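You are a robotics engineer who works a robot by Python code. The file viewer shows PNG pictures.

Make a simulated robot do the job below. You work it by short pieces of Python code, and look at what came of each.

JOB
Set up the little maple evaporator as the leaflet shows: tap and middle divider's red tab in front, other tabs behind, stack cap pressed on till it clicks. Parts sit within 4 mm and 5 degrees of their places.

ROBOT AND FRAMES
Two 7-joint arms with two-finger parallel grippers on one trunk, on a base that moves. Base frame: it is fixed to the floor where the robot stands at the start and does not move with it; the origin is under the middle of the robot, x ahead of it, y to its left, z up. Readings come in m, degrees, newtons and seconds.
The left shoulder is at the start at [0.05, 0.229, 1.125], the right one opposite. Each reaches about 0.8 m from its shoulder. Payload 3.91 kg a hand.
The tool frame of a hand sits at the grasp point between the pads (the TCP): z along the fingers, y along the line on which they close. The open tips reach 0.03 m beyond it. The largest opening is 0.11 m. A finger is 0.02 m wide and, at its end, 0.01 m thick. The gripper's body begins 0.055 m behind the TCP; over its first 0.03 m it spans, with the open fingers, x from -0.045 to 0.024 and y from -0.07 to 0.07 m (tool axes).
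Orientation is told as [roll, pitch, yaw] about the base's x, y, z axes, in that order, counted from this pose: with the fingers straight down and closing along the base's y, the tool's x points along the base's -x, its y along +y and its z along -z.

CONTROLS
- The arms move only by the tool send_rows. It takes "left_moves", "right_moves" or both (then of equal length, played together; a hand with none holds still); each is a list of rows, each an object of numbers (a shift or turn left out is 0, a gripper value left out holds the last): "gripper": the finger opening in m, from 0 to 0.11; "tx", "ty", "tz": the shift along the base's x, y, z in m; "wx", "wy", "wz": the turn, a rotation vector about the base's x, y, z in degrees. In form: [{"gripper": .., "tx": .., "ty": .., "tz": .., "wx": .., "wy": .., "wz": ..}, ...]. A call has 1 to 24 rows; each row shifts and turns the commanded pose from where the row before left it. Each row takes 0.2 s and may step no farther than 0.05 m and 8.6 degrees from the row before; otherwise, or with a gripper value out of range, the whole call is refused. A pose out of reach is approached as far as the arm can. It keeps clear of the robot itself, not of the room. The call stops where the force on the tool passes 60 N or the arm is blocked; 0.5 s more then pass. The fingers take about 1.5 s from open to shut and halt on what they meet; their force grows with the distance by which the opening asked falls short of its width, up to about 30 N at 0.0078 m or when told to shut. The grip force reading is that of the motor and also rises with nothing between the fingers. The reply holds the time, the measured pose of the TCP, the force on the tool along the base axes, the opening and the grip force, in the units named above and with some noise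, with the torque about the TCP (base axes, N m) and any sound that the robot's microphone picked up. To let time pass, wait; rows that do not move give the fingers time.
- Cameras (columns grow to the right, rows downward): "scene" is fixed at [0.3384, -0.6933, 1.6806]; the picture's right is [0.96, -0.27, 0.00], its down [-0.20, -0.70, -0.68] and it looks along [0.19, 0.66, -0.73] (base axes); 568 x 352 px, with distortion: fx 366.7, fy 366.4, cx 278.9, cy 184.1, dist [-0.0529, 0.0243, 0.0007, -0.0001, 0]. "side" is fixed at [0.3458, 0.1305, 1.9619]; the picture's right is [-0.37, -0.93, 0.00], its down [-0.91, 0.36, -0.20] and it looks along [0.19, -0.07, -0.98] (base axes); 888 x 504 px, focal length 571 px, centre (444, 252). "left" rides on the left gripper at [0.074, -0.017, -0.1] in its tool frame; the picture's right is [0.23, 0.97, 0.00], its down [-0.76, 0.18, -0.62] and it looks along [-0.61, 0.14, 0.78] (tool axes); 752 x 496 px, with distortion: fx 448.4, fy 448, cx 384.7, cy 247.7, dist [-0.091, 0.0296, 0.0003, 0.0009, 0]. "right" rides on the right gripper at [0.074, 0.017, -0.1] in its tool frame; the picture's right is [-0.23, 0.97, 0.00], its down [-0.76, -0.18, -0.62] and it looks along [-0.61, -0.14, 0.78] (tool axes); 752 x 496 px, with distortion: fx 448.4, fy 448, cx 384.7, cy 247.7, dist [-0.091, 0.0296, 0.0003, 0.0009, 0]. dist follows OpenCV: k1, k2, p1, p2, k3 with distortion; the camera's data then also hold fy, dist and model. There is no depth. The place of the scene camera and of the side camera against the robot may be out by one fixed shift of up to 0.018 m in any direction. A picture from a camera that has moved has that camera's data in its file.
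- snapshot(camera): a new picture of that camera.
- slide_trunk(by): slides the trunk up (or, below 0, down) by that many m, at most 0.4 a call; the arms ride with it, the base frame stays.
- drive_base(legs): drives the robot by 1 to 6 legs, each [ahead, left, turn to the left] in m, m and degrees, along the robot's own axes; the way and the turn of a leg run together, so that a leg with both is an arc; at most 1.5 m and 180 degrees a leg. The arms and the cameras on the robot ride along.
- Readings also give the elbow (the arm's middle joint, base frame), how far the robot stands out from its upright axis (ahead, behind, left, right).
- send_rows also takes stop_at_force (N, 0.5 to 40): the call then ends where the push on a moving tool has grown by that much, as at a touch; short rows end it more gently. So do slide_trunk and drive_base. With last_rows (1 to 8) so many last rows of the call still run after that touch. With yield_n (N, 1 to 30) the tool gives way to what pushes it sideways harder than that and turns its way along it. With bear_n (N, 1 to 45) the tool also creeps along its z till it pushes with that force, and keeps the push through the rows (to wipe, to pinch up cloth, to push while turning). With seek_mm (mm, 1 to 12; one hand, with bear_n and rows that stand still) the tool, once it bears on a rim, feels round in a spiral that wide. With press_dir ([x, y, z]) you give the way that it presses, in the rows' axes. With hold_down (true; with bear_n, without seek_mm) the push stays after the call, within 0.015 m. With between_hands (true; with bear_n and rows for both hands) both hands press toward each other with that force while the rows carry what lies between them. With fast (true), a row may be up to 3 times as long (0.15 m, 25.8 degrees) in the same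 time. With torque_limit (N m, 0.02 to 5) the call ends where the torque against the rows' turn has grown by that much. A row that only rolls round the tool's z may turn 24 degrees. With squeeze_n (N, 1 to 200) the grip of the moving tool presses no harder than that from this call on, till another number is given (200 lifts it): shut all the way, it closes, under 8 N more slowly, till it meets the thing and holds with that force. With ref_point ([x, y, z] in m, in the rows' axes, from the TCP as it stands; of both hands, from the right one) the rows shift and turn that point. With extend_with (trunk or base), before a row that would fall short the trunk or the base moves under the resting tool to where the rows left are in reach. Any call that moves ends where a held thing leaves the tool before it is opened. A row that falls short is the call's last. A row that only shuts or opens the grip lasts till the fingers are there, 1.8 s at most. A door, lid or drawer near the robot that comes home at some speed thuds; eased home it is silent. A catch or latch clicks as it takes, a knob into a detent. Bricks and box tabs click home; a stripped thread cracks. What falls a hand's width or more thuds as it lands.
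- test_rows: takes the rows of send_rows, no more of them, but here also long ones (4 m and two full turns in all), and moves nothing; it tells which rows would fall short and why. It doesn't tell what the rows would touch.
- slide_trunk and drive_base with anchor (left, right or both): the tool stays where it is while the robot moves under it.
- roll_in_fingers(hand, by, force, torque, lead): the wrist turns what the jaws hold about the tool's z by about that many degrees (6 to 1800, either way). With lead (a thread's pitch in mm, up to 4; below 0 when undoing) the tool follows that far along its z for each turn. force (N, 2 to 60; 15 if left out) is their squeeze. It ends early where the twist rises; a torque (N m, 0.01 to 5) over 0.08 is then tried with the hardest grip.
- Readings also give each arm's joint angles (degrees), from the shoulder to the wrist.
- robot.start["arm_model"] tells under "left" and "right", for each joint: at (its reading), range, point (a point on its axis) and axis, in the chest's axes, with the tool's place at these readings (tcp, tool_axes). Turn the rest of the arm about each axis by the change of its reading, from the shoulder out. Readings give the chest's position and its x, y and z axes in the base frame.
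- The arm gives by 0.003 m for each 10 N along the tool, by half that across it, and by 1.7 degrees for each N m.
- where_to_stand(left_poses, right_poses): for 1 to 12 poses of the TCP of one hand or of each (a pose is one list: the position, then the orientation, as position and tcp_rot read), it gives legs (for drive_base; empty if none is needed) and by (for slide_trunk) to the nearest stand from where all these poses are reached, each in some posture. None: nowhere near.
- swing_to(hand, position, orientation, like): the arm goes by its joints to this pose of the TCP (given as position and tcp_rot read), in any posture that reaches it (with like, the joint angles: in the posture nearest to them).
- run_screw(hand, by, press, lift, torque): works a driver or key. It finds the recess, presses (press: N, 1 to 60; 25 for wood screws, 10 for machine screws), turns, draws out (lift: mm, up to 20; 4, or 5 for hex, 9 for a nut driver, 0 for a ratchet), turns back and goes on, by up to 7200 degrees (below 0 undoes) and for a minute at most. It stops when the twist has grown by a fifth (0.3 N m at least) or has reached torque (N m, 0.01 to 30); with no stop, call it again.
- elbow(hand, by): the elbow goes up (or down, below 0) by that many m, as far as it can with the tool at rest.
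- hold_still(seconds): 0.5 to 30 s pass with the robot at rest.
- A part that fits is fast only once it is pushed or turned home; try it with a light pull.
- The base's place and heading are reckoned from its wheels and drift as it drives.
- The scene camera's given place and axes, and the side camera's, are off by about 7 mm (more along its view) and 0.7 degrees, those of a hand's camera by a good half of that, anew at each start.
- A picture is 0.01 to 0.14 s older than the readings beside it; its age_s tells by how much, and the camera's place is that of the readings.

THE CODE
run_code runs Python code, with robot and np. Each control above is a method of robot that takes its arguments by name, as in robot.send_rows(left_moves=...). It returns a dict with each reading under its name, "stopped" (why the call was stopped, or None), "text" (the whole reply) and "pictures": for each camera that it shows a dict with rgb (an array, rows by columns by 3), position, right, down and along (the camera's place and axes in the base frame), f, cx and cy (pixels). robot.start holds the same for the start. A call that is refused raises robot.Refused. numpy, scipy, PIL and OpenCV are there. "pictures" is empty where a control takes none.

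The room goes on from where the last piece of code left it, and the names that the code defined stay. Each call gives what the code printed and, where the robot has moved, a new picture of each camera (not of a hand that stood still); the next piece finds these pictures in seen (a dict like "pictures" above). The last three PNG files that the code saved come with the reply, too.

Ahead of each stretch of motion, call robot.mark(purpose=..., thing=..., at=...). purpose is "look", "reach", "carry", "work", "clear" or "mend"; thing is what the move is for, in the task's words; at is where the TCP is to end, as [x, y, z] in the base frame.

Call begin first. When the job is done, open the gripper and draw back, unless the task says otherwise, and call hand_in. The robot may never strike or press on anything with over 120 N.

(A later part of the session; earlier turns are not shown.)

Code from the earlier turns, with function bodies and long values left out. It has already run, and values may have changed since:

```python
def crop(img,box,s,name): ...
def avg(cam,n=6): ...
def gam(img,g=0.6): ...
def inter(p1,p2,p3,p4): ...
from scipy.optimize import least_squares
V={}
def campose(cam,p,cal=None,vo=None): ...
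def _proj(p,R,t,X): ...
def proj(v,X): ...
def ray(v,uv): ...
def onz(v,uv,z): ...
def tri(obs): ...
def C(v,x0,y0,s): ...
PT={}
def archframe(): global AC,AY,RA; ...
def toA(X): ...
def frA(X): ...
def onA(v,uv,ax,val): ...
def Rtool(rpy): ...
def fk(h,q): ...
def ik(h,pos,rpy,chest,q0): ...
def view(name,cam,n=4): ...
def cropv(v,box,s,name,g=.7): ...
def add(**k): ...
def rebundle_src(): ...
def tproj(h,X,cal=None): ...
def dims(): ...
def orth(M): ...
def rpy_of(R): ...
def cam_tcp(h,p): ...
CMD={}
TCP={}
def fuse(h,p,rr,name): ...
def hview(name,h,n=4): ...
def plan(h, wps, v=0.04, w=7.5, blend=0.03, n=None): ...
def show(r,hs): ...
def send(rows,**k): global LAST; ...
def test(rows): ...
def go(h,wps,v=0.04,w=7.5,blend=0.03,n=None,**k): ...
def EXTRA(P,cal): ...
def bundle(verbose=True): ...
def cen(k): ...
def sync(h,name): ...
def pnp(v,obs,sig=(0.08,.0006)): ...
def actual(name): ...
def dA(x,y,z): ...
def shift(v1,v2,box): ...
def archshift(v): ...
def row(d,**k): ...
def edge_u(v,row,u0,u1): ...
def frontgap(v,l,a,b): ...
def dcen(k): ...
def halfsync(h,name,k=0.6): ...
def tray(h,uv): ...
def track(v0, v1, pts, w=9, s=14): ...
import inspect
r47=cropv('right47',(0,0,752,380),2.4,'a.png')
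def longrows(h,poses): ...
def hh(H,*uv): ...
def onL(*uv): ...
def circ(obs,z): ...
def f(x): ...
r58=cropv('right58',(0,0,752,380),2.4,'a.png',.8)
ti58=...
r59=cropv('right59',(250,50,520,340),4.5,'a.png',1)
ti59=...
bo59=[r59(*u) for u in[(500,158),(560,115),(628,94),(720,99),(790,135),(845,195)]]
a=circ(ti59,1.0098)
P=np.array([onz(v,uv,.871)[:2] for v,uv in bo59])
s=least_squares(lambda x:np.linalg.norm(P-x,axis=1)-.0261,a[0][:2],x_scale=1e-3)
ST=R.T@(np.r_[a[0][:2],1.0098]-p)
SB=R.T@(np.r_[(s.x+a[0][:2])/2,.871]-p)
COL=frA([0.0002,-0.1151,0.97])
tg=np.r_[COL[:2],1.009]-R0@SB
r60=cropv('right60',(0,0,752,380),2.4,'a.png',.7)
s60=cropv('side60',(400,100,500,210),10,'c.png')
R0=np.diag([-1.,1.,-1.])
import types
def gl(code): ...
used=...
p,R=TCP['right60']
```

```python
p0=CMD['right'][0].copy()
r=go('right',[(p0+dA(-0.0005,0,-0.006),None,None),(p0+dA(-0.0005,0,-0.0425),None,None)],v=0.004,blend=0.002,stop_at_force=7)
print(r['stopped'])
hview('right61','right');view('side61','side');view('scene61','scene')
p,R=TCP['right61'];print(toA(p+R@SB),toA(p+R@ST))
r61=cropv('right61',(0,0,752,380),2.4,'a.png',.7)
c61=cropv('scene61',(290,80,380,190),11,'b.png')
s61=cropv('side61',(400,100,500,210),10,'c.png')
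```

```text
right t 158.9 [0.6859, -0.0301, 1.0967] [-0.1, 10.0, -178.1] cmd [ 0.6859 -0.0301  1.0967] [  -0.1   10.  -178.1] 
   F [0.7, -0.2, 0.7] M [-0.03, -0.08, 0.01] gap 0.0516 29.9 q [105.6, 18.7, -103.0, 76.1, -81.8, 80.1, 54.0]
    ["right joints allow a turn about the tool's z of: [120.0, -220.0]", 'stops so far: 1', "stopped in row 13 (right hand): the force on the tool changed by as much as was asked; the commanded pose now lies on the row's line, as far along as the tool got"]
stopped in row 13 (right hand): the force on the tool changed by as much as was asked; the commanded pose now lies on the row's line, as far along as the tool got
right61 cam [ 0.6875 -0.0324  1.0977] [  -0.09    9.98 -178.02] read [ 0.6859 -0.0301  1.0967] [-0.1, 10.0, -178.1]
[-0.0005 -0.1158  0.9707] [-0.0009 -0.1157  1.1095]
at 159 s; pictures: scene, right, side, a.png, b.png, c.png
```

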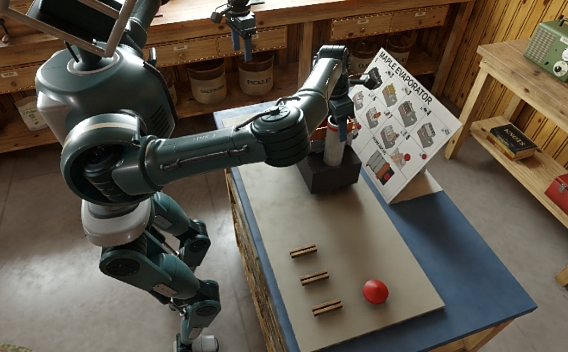

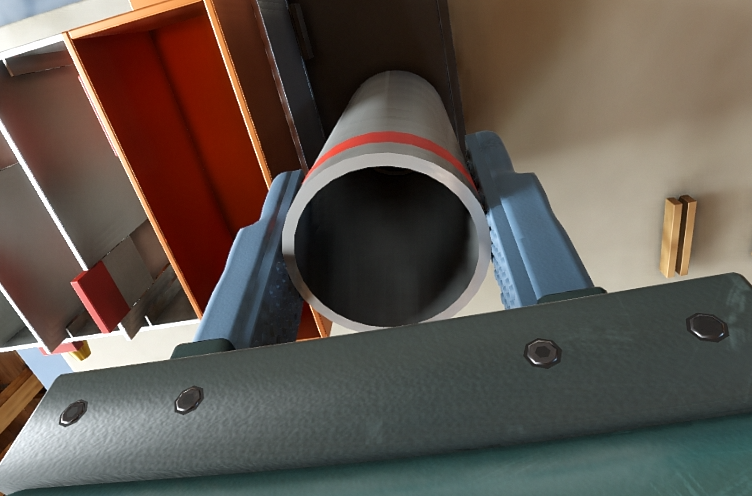

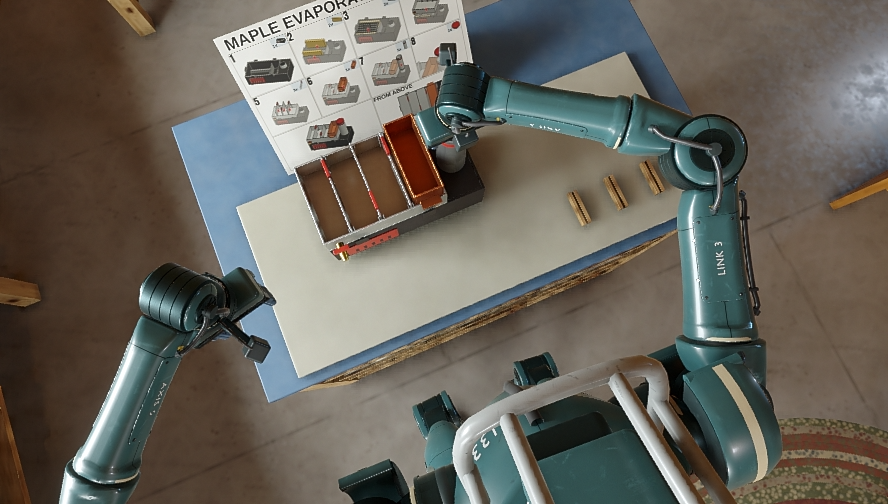

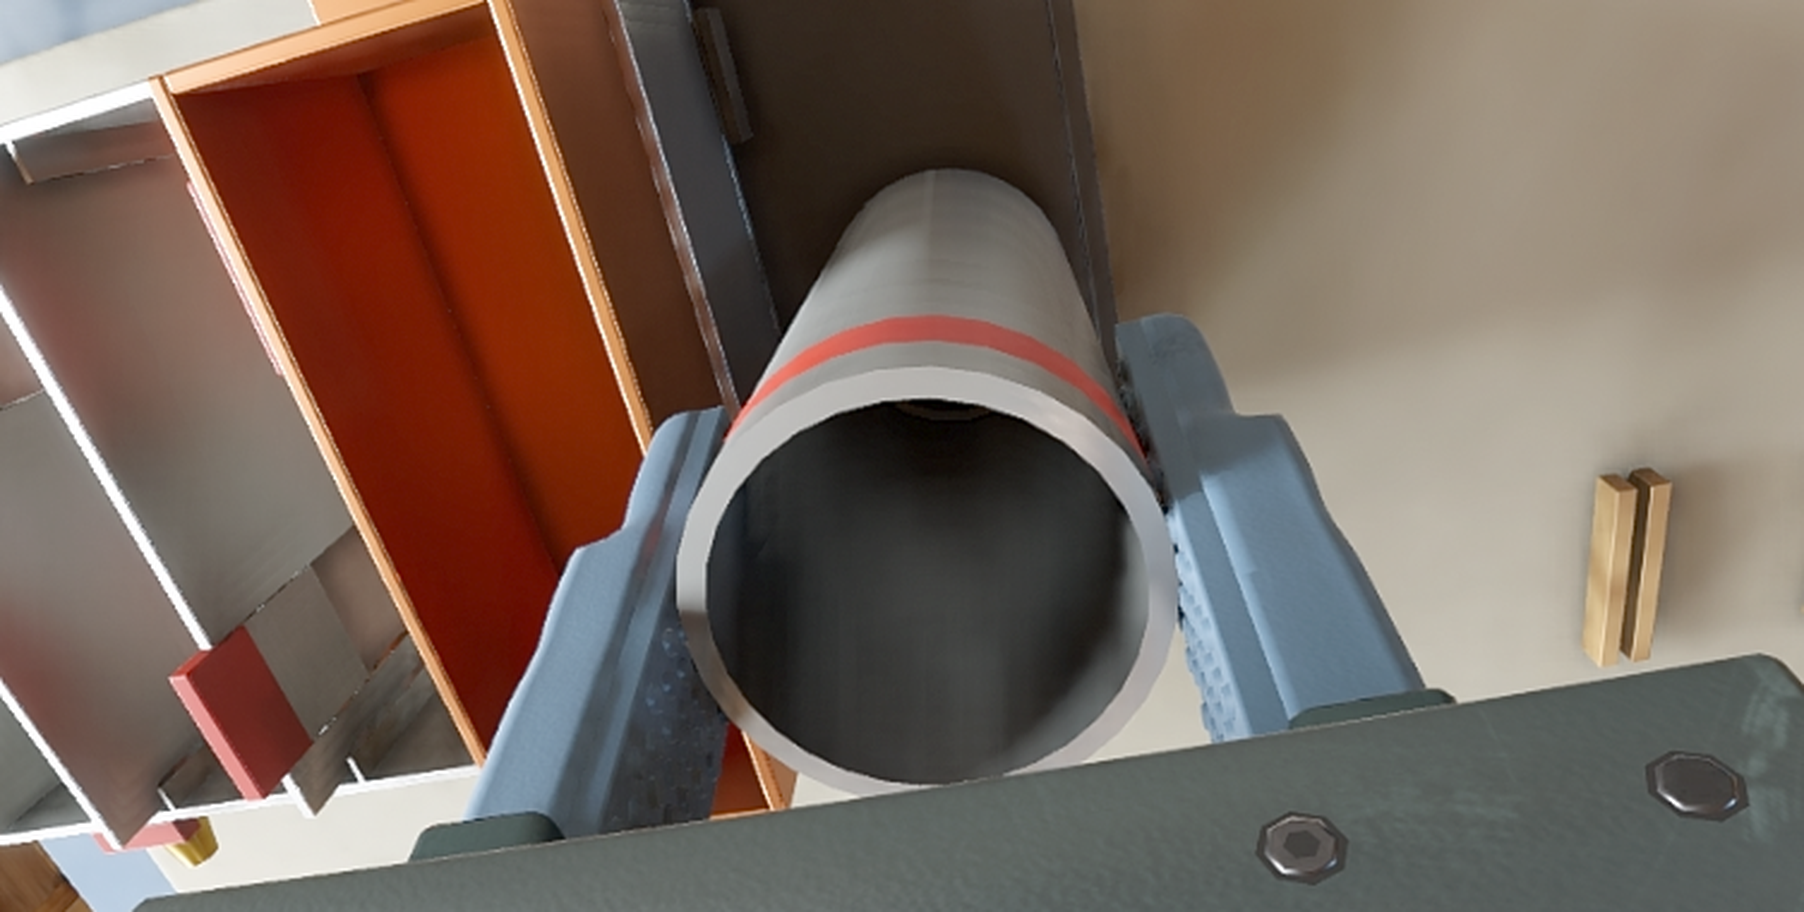

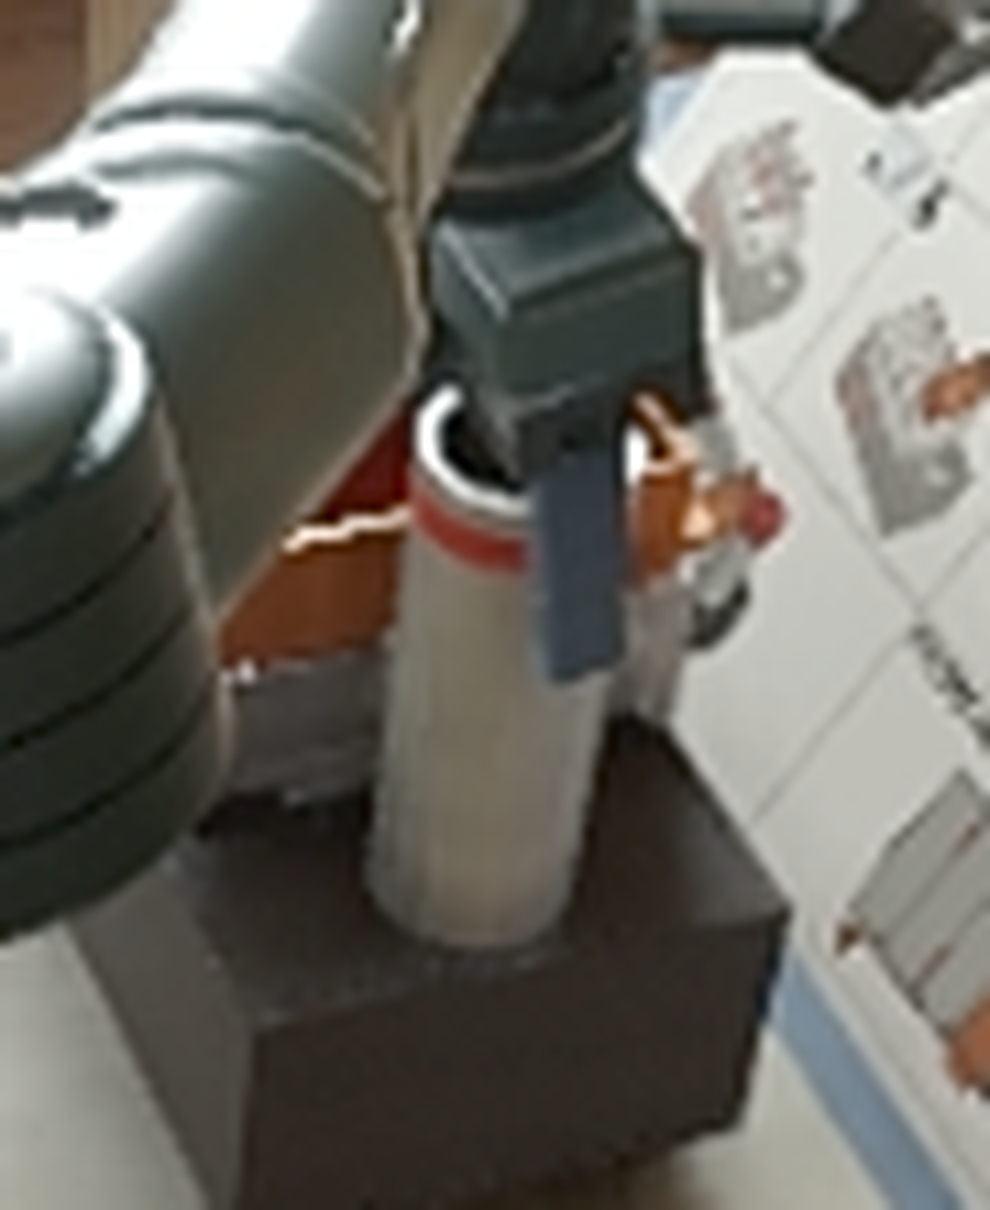

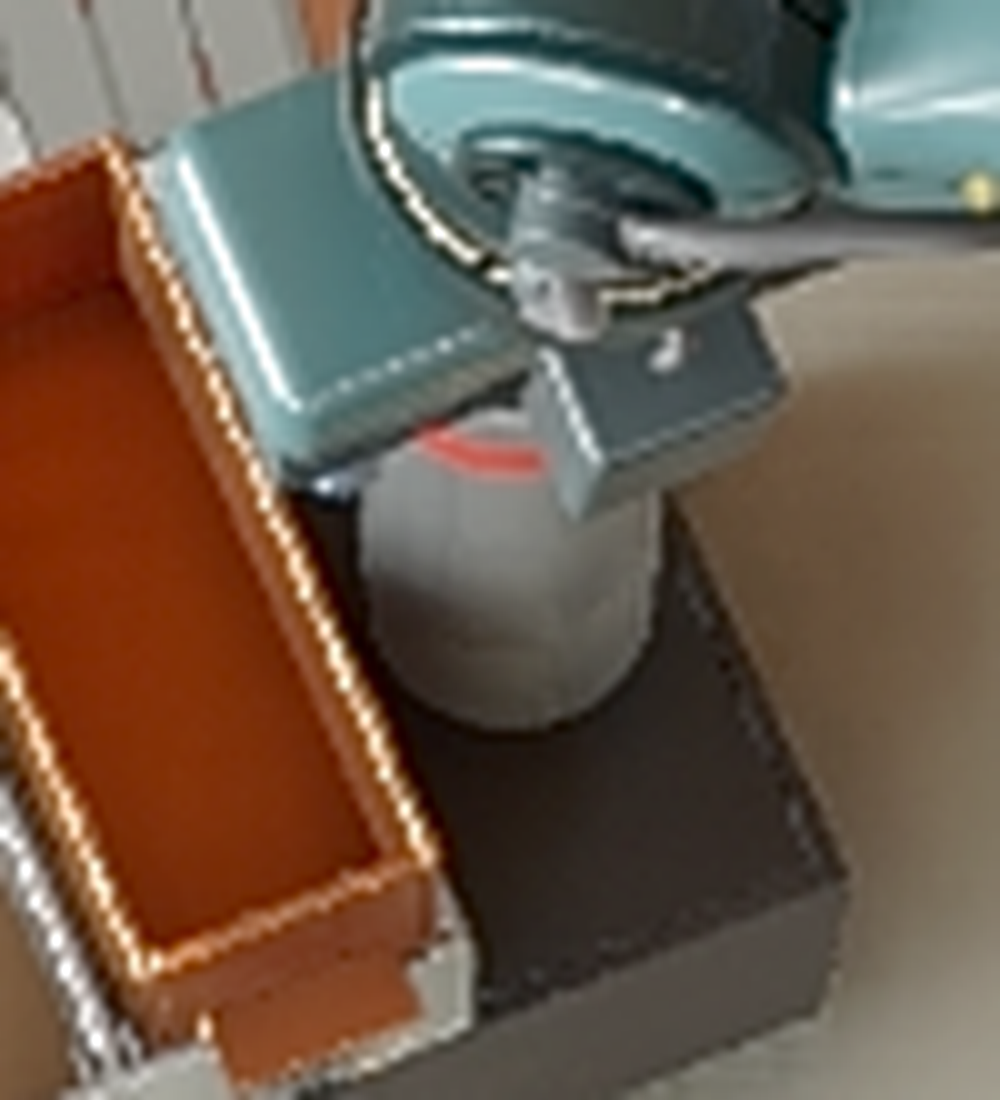

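```python
CP=np.array([0.658,-0.396,0.89])
ims=[]
for v_ in V:
    if v_.startswith('right'):
        t_,d_=ray(v_,(376,248))
        u=proj(v_,CP)[0]
        if (CP-t_)@d_>0 and 10<u[0]<742 and 10<u[1]<350: print(v_,u.round(),t_,np.linalg.norm(CP-t_).round(3))
kc=cropv('scene61',(352,270,400,312),20,'a.png',.8)
ks=cropv('side57',(602,98,652,146),20,'b.png',.8)
u=proj('right32',CP)[0].astype(int)
kr=cropv('right32',(u[0]-70,u[1]-65,u[0]+70,u[1]+50),9,'c.png',.7)
```

```text
right1 [224. 235.] [ 0.3627 -0.1121  1.3558] 0.62
right15 [223. 237.] [ 0.3623 -0.1113  1.3556] 0.621
right21 [225. 235.] [ 0.363  -0.1123  1.3556] 0.62
right22 [449. 337.] [ 0.6604 -0.1741  1.0722] 0.287
right32 [245. 308.] [ 0.518  -0.2252  1.2152] 0.393
at 159 s; pictures: a.png, b.png, c.png
```

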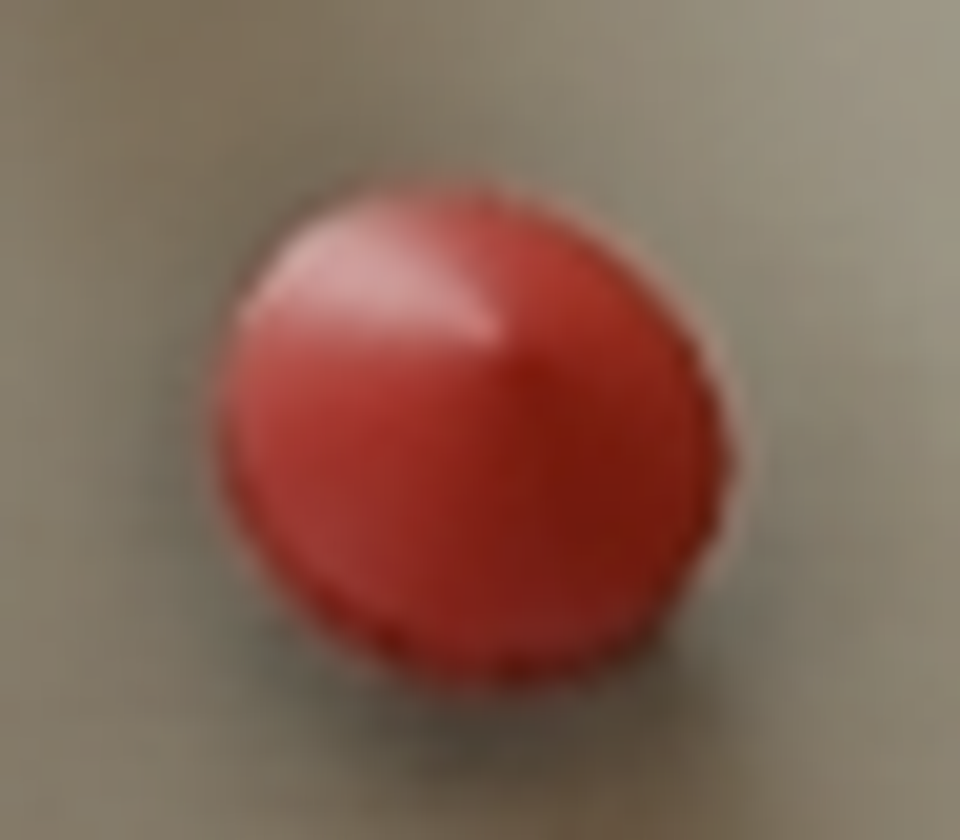

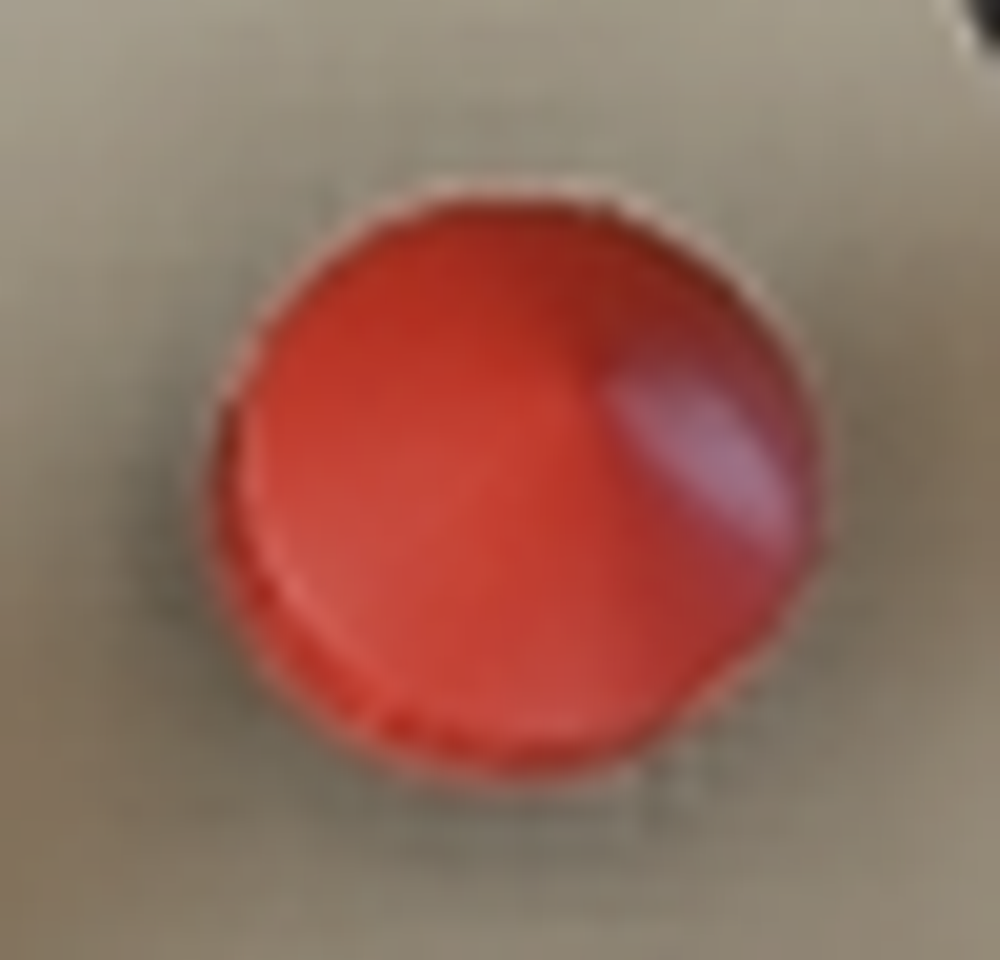

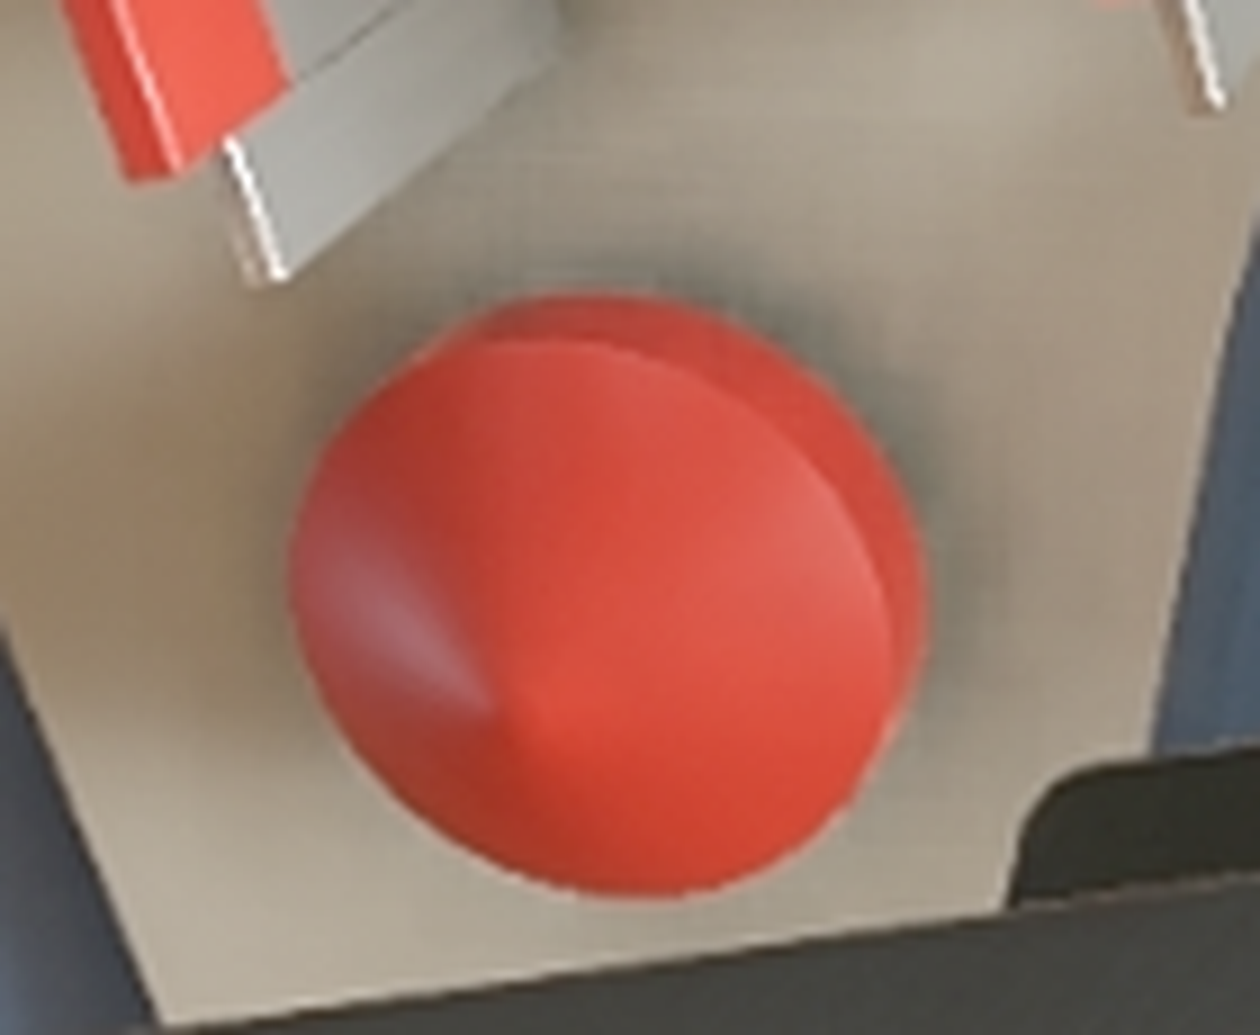

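```python
capT=[kr(*u) for u in[(470,342),(560,340),(680,370),(800,455),(875,570),(893,670),(850,800),(760,875),(640,899),(500,870),(370,780),(295,640),(292,540),(345,420)]]
capB=[kr(*u) for u in[(520,302),(610,290),(720,315),(830,388),(905,490),(928,580)]]
capTs=[ks(*u) for u in[(300,290),(420,208),(530,190),(660,225),(780,340),(824,470),(790,610)]];capBs=[ks(*u) for u in[(203,520),(250,660),(370,755),(510,783)]]
capTc=[kc(*u) for u in[(260,280),(340,203),(450,183),(570,215),(680,315),(733,440)]];capBc=[kc(*u) for u in[(240,535),(330,635),(490,690),(620,665)]]
print('apex',tri([kr(508,718),ks(592,388),kc(508,340)]))
def fcap(x):
    r=[]
    for o,z in[(capT+capTs+capTc,x[3]),(capB+capBs+capBc,x[4])]:
        r+=[np.linalg.norm(onz(v,uv,z)[:2]-x[:2])-x[2] for v,uv in o]
    return np.array(r)*1e3
s=least_squares(fcap,[.658,-.396,.029,.89,.88],x_scale=1e-3);print(s.x,s.fun.round(1))
u=proj('right22',CP)[0].astype(int)
cropv('right22',(u[0]-110,u[1]-110,u[0]+110,u[1]+30),6,'c.png',.7)
```

```text
apex [ 0.6585 -0.399   0.9136]
[ 0.6589 -0.3989  0.0291  0.8955  0.8835] [ 0.7  0.1  0.  -0.2 -0.1 -0.2 -0.5 -0.6 -0.8 -0.6 -0.   0.1 -0.1  0.2 -0.3 -0.   0.4  0.3 -0.3 -0.1 -0.1 -0.6  0.4  0.6  0.7 -0.   0.7 -0.3  0.1
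  0.1 -0.1 -0.1 -0.4  0.3  0.8  0.3 -0.4 -0.3 -0.3 -0.2  0.7]
at 159 s; pictures: c.png
```

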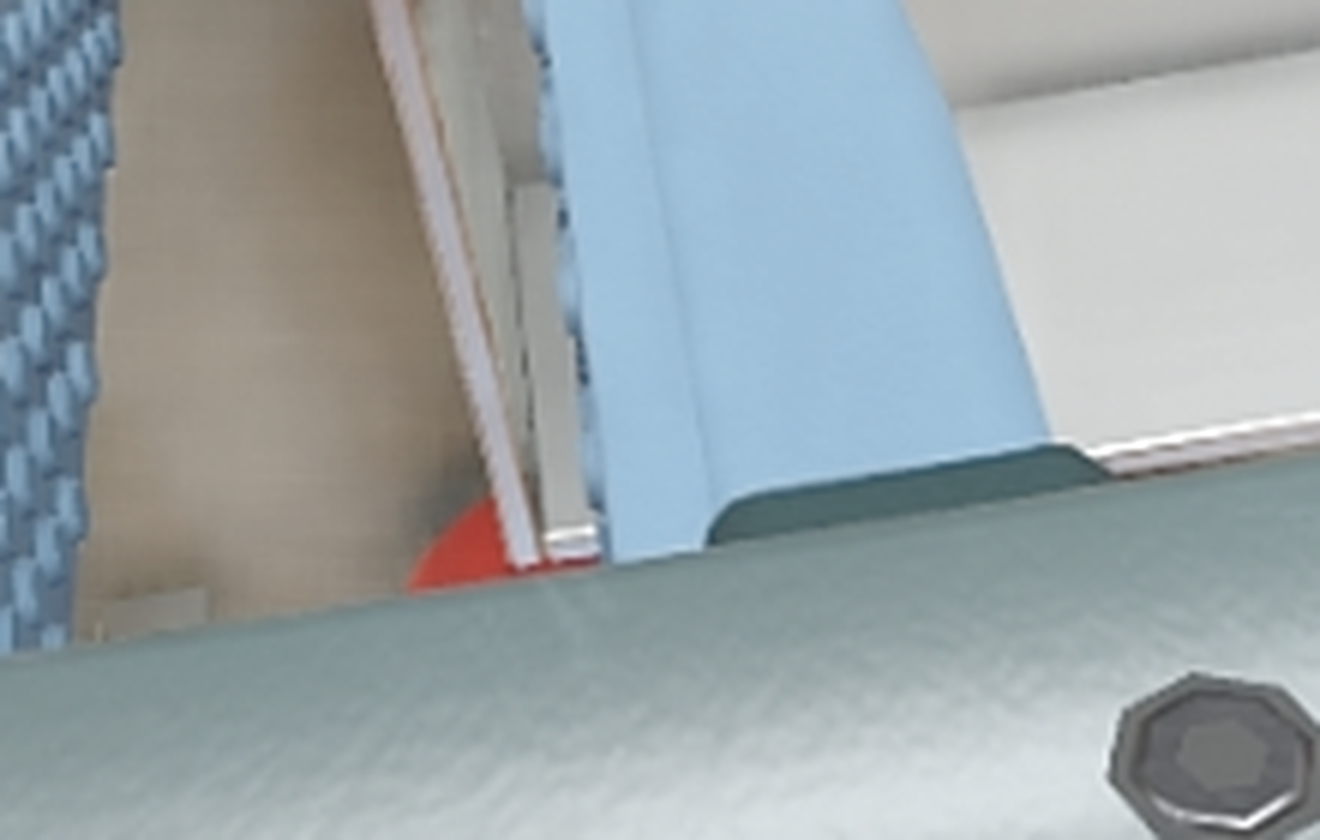

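```python
robot.mark(purpose="clear",thing="stack",at=[0.686,-0.031,1.17])
send({'right':[{'gripper':0.068}]})
CMD['right'][0]=np.array([0.6871,-0.0307,1.0965]);CMD['right'][1]=Rtool([0,10,-178])
CPC=np.array([0.6589,-0.3989])
robot.mark(purpose="reach",thing="stack cap",at=[0.659,-0.399,0.909])
rows=plan('right',[([0.6871,-0.0307,1.172],None,None),([0.675,-0.17,1.172],[0,6,-178],0.075),([CPC[0],CPC[1],1.02],[0,0,-178],0.085),([CPC[0],CPC[1],0.965],None,None)],v=0.04,blend=0.022)
print(len(rows),test({'right':rows})['text'])
send({'right':rows})
hview('right62','right');view('side62','side');view('scene62','scene')
r62=cropv('right62',(250,0,550,250),5,'a.png',.8)
c62=cropv('scene62',(290,80,380,190),11,'b.png')
s62=cropv('side62',(400,100,500,210),10,'c.png')
```

```text
right t 159.7 [0.685, -0.0302, 1.0963] [-0.1, 10.0, -178.1] cmd [ 0.6859 -0.0301  1.0967] [  -0.1   10.  -178.1] 
   F [0.6, 0.4, 0.1] M [-0.01, 0.01, 0.0] gap 0.0678 0.0 q [105.7, 18.7, -103.0, 76.4, -81.8, 80.1, 54.2]
    ['left_mean force: [-0.11, -0.27, -0.33]', 'right_mean force: [0.25, -0.1, 0.02]', "right joints allow a turn about the tool's z of: [120.0, -220.0]", 'stops so far: 1']
16 every row is in reach
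right t 163.3 [0.6576, -0.3999, 0.9668] [-0.1, -0.1, -178.1] cmd [ 0.6589 -0.3989  0.965 ] [   0.    0. -178.] 
   F [0.3, 0.3, -0.5] M [0.01, -0.01, 0.03] gap 0.0857 0.1 q [92.8, 55.1, -108.4, 66.0, -81.6, 76.1, 7.4]
    ["right joints allow a turn about the tool's z of: [160.0, -180.0]", 'stops so far: 1']
right62 cam [ 0.6597 -0.4002  0.9665] [  -0.21   -0.1  -177.97] read [ 0.6576 -0.3999  0.9668] [-0.1, -0.1, -178.1]
at 163 s; pictures: scene, right, side, a.png, b.png, c.png
```

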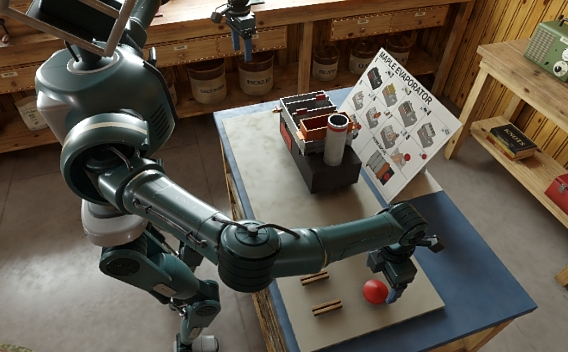

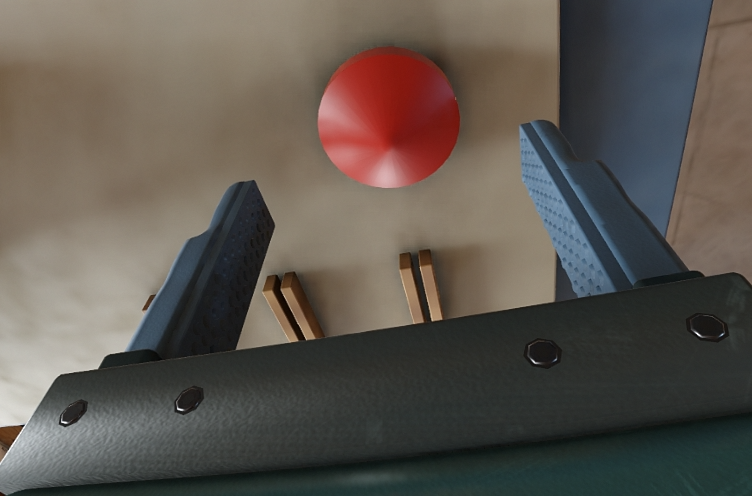

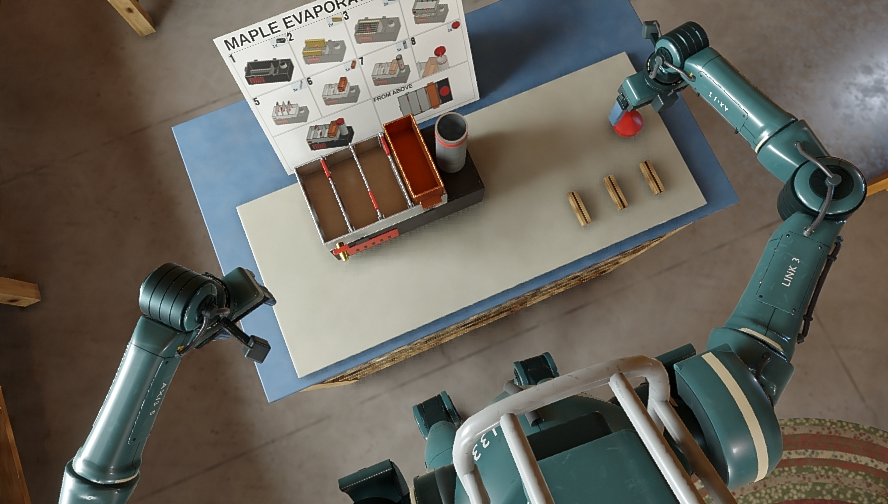

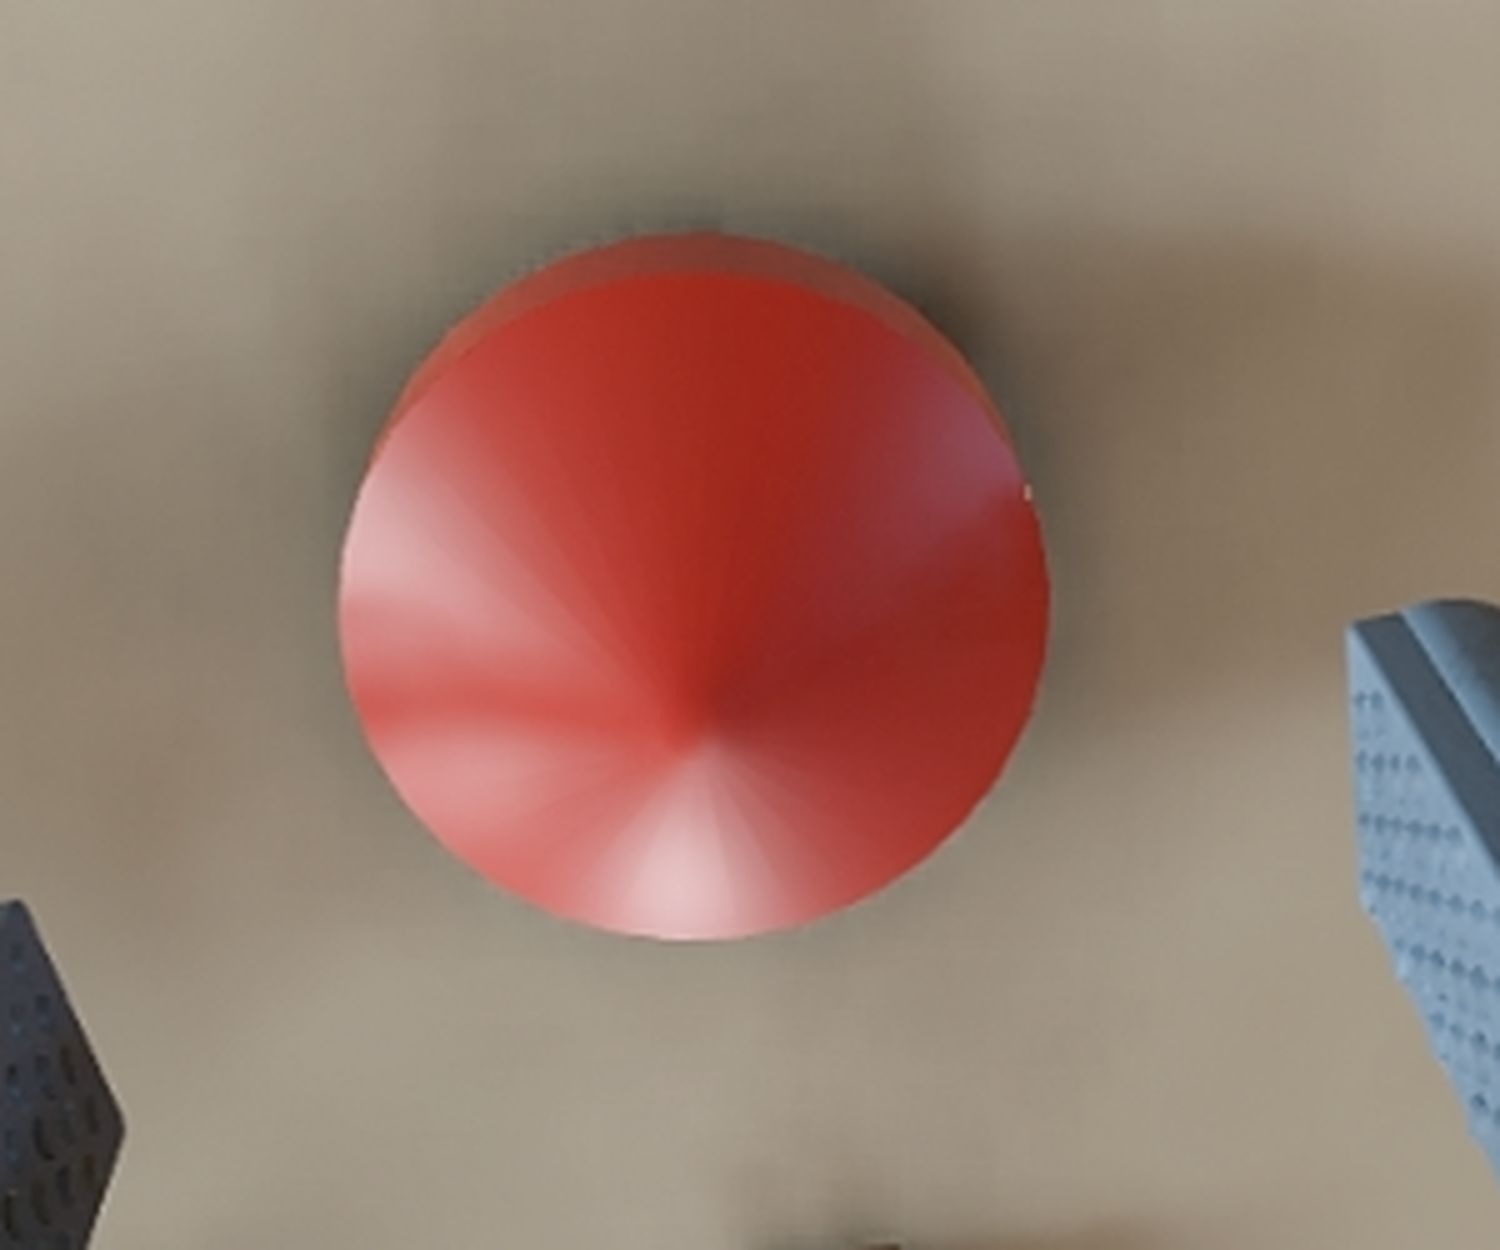

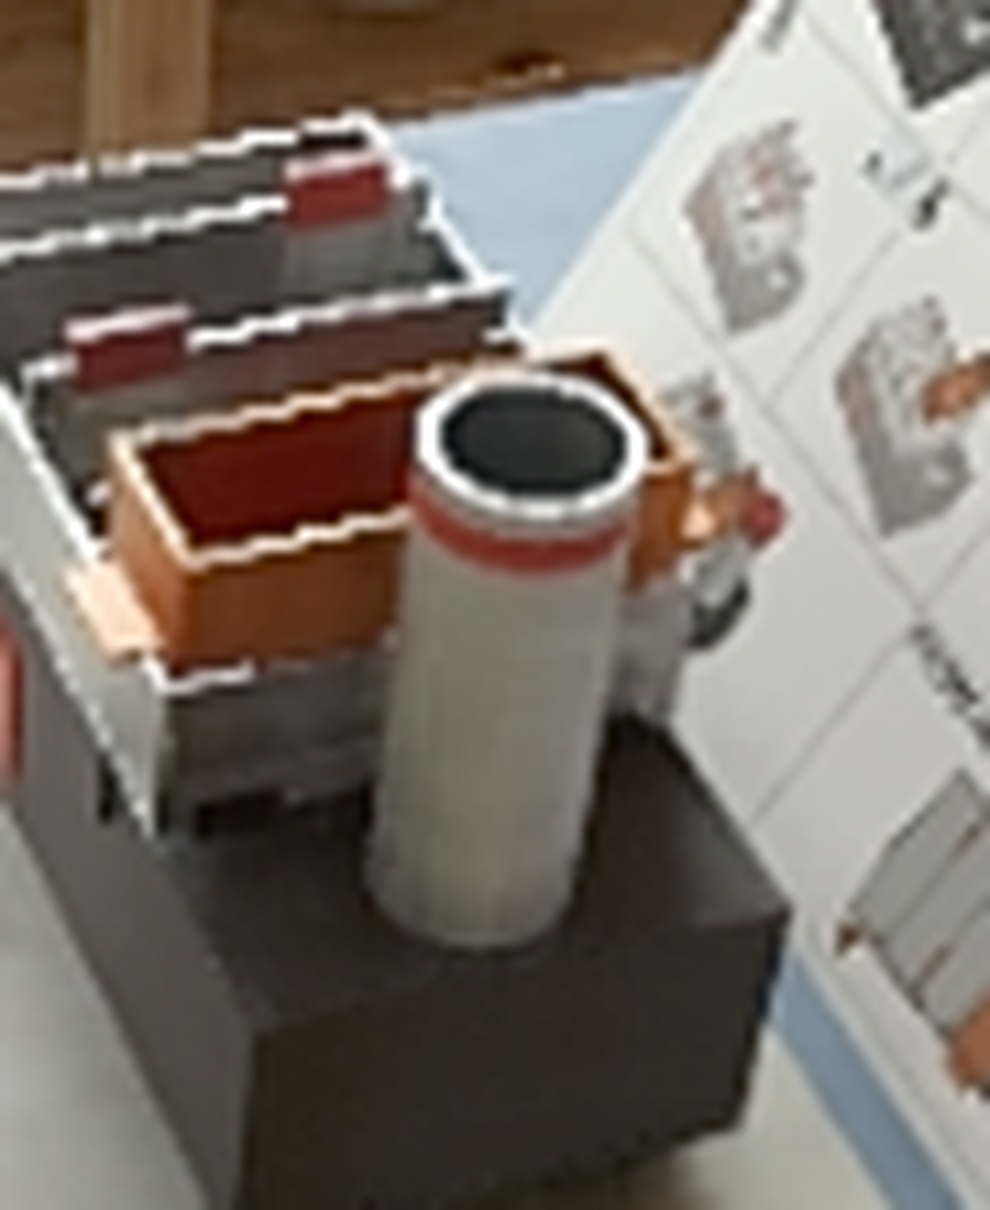

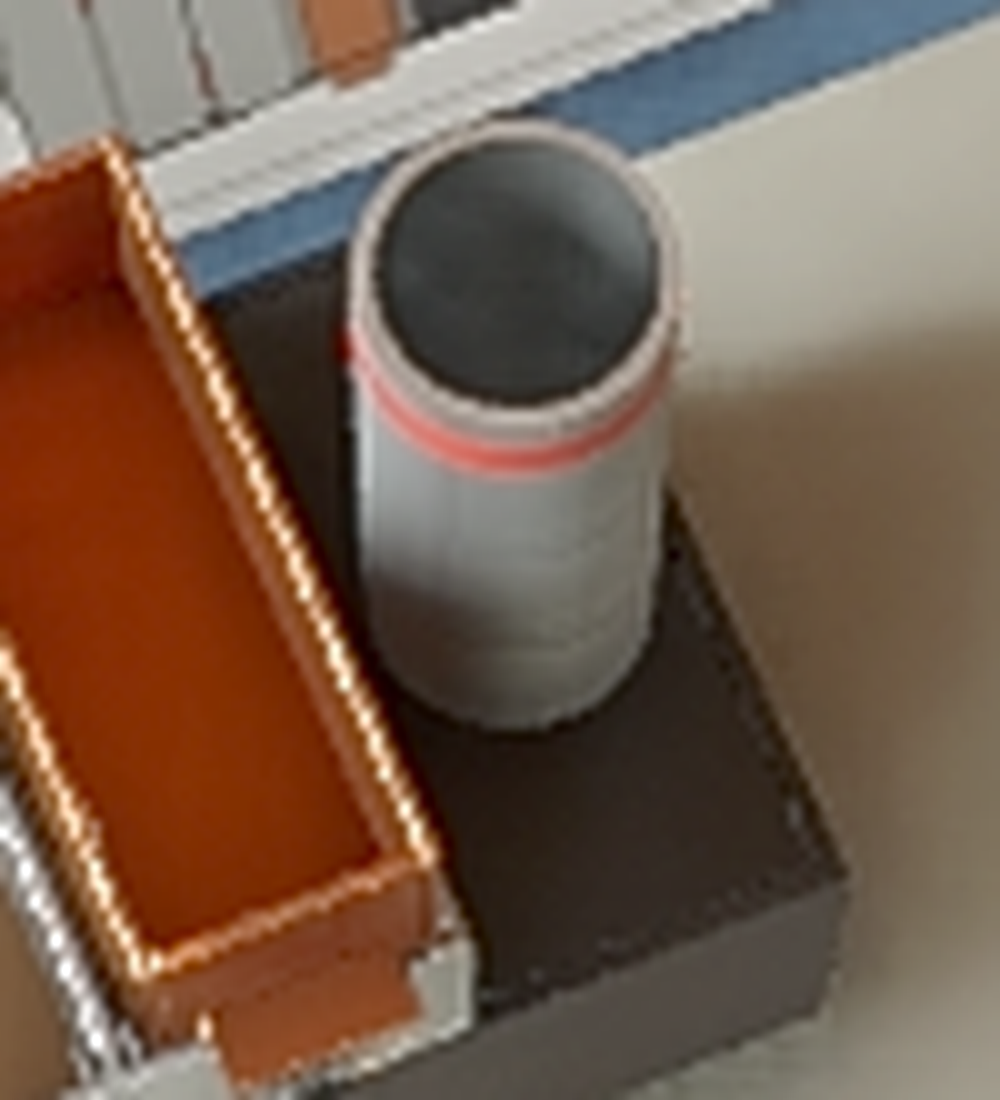

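```python
T62=[r62(*u) for u in[(700,271),(560,293),(440,378),(362,490),(338,600),(370,745),(480,875),(600,930),(700,941),(830,915),(960,822),(1032,712),(1050,600),(1020,470),(930,350),(820,290)]]
B62=[r62(*u) for u in[(450,332),(560,259),(700,231),(830,261),(940,335)]]
capT+=T62;capB+=B62
s=least_squares(fcap,[.658,-.396,.029,.89,.88],x_scale=1e-3);print(s.x,s.fun.round(1));CX=s.x
a=circ(T62,CX[3]);print(a)
print('stack top',toA(tri([s62(518,272),c62(534,442)])),toA(onz(*s62(518,272),1.109)))
halfsync('right','right62',0.5)
cc=(a[0][:2]+CX[:2])/2
r=go('right',[([cc[0],cc[1],0.909],[0,0,-178],None)],v=0.02)
hview('right63','right')
r63=cropv('right63',(230,50,560,310),4.5,'a.png',.8)
```

```text
[ 0.6587 -0.3993  0.0289  0.8953  0.8831] [ 0.6  0.2  0.2  0.2  0.4  0.4  0.1 -0.  -0.4 -0.4 -0.1 -0.2 -0.3  0.  -0.2 -0.4 -1.3 -1.4 -1.4 -1.4 -1.  -0.5 -0.2  0.2  0.2  0.8  0.8  0.7  0.6
  0.2  0.3  0.3  0.6  0.3 -0.5 -0.4 -0.3 -0.1  1.1  1.3  1.4  0.5  0.9 -0.4  0.   0.2  0.2  0.3  0.1 -1.3 -1.  -0.5 -0.3  0.2  0.8  1.2  0.5 -0.3
 -0.4 -0.7 -0.7  0.4]
(array([ 0.6586, -0.4005,  0.0286]), array([-0. ,  0.2, -0.3, -0.1,  0. , -0. ,  0.1,  0.1,  0.1,  0.1, -0.3,  0. , -0. , -0. ,  0.2,  0.1]))
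stack top [-0.0005 -0.1143  1.1119] [ 0.0002 -0.1147  1.109 ]
right t 164.8 [0.6571, -0.3997, 0.9093] [-0.1, -0.1, -178.1] cmd [ 0.6587 -0.3999  0.909 ] [   0.    0. -178.] 
   F [0.1, -0.1, 0.0] M [-0.01, -0.02, -0.01] gap 0.0857 0.0 q [85.6, 52.9, -108.5, 62.5, -81.6, 69.4, 6.3]
    ["right joints allow a turn about the tool's z of: [170.0, -170.0]", 'stops so far: 1']
right63 cam [ 0.6566 -0.3998  0.9098] [  -0.24   -0.1  -178.09] read [ 0.6571 -0.3997  0.9093] [-0.1, -0.1, -178.1]
at 165 s; pictures: scene, right, side, a.png
```

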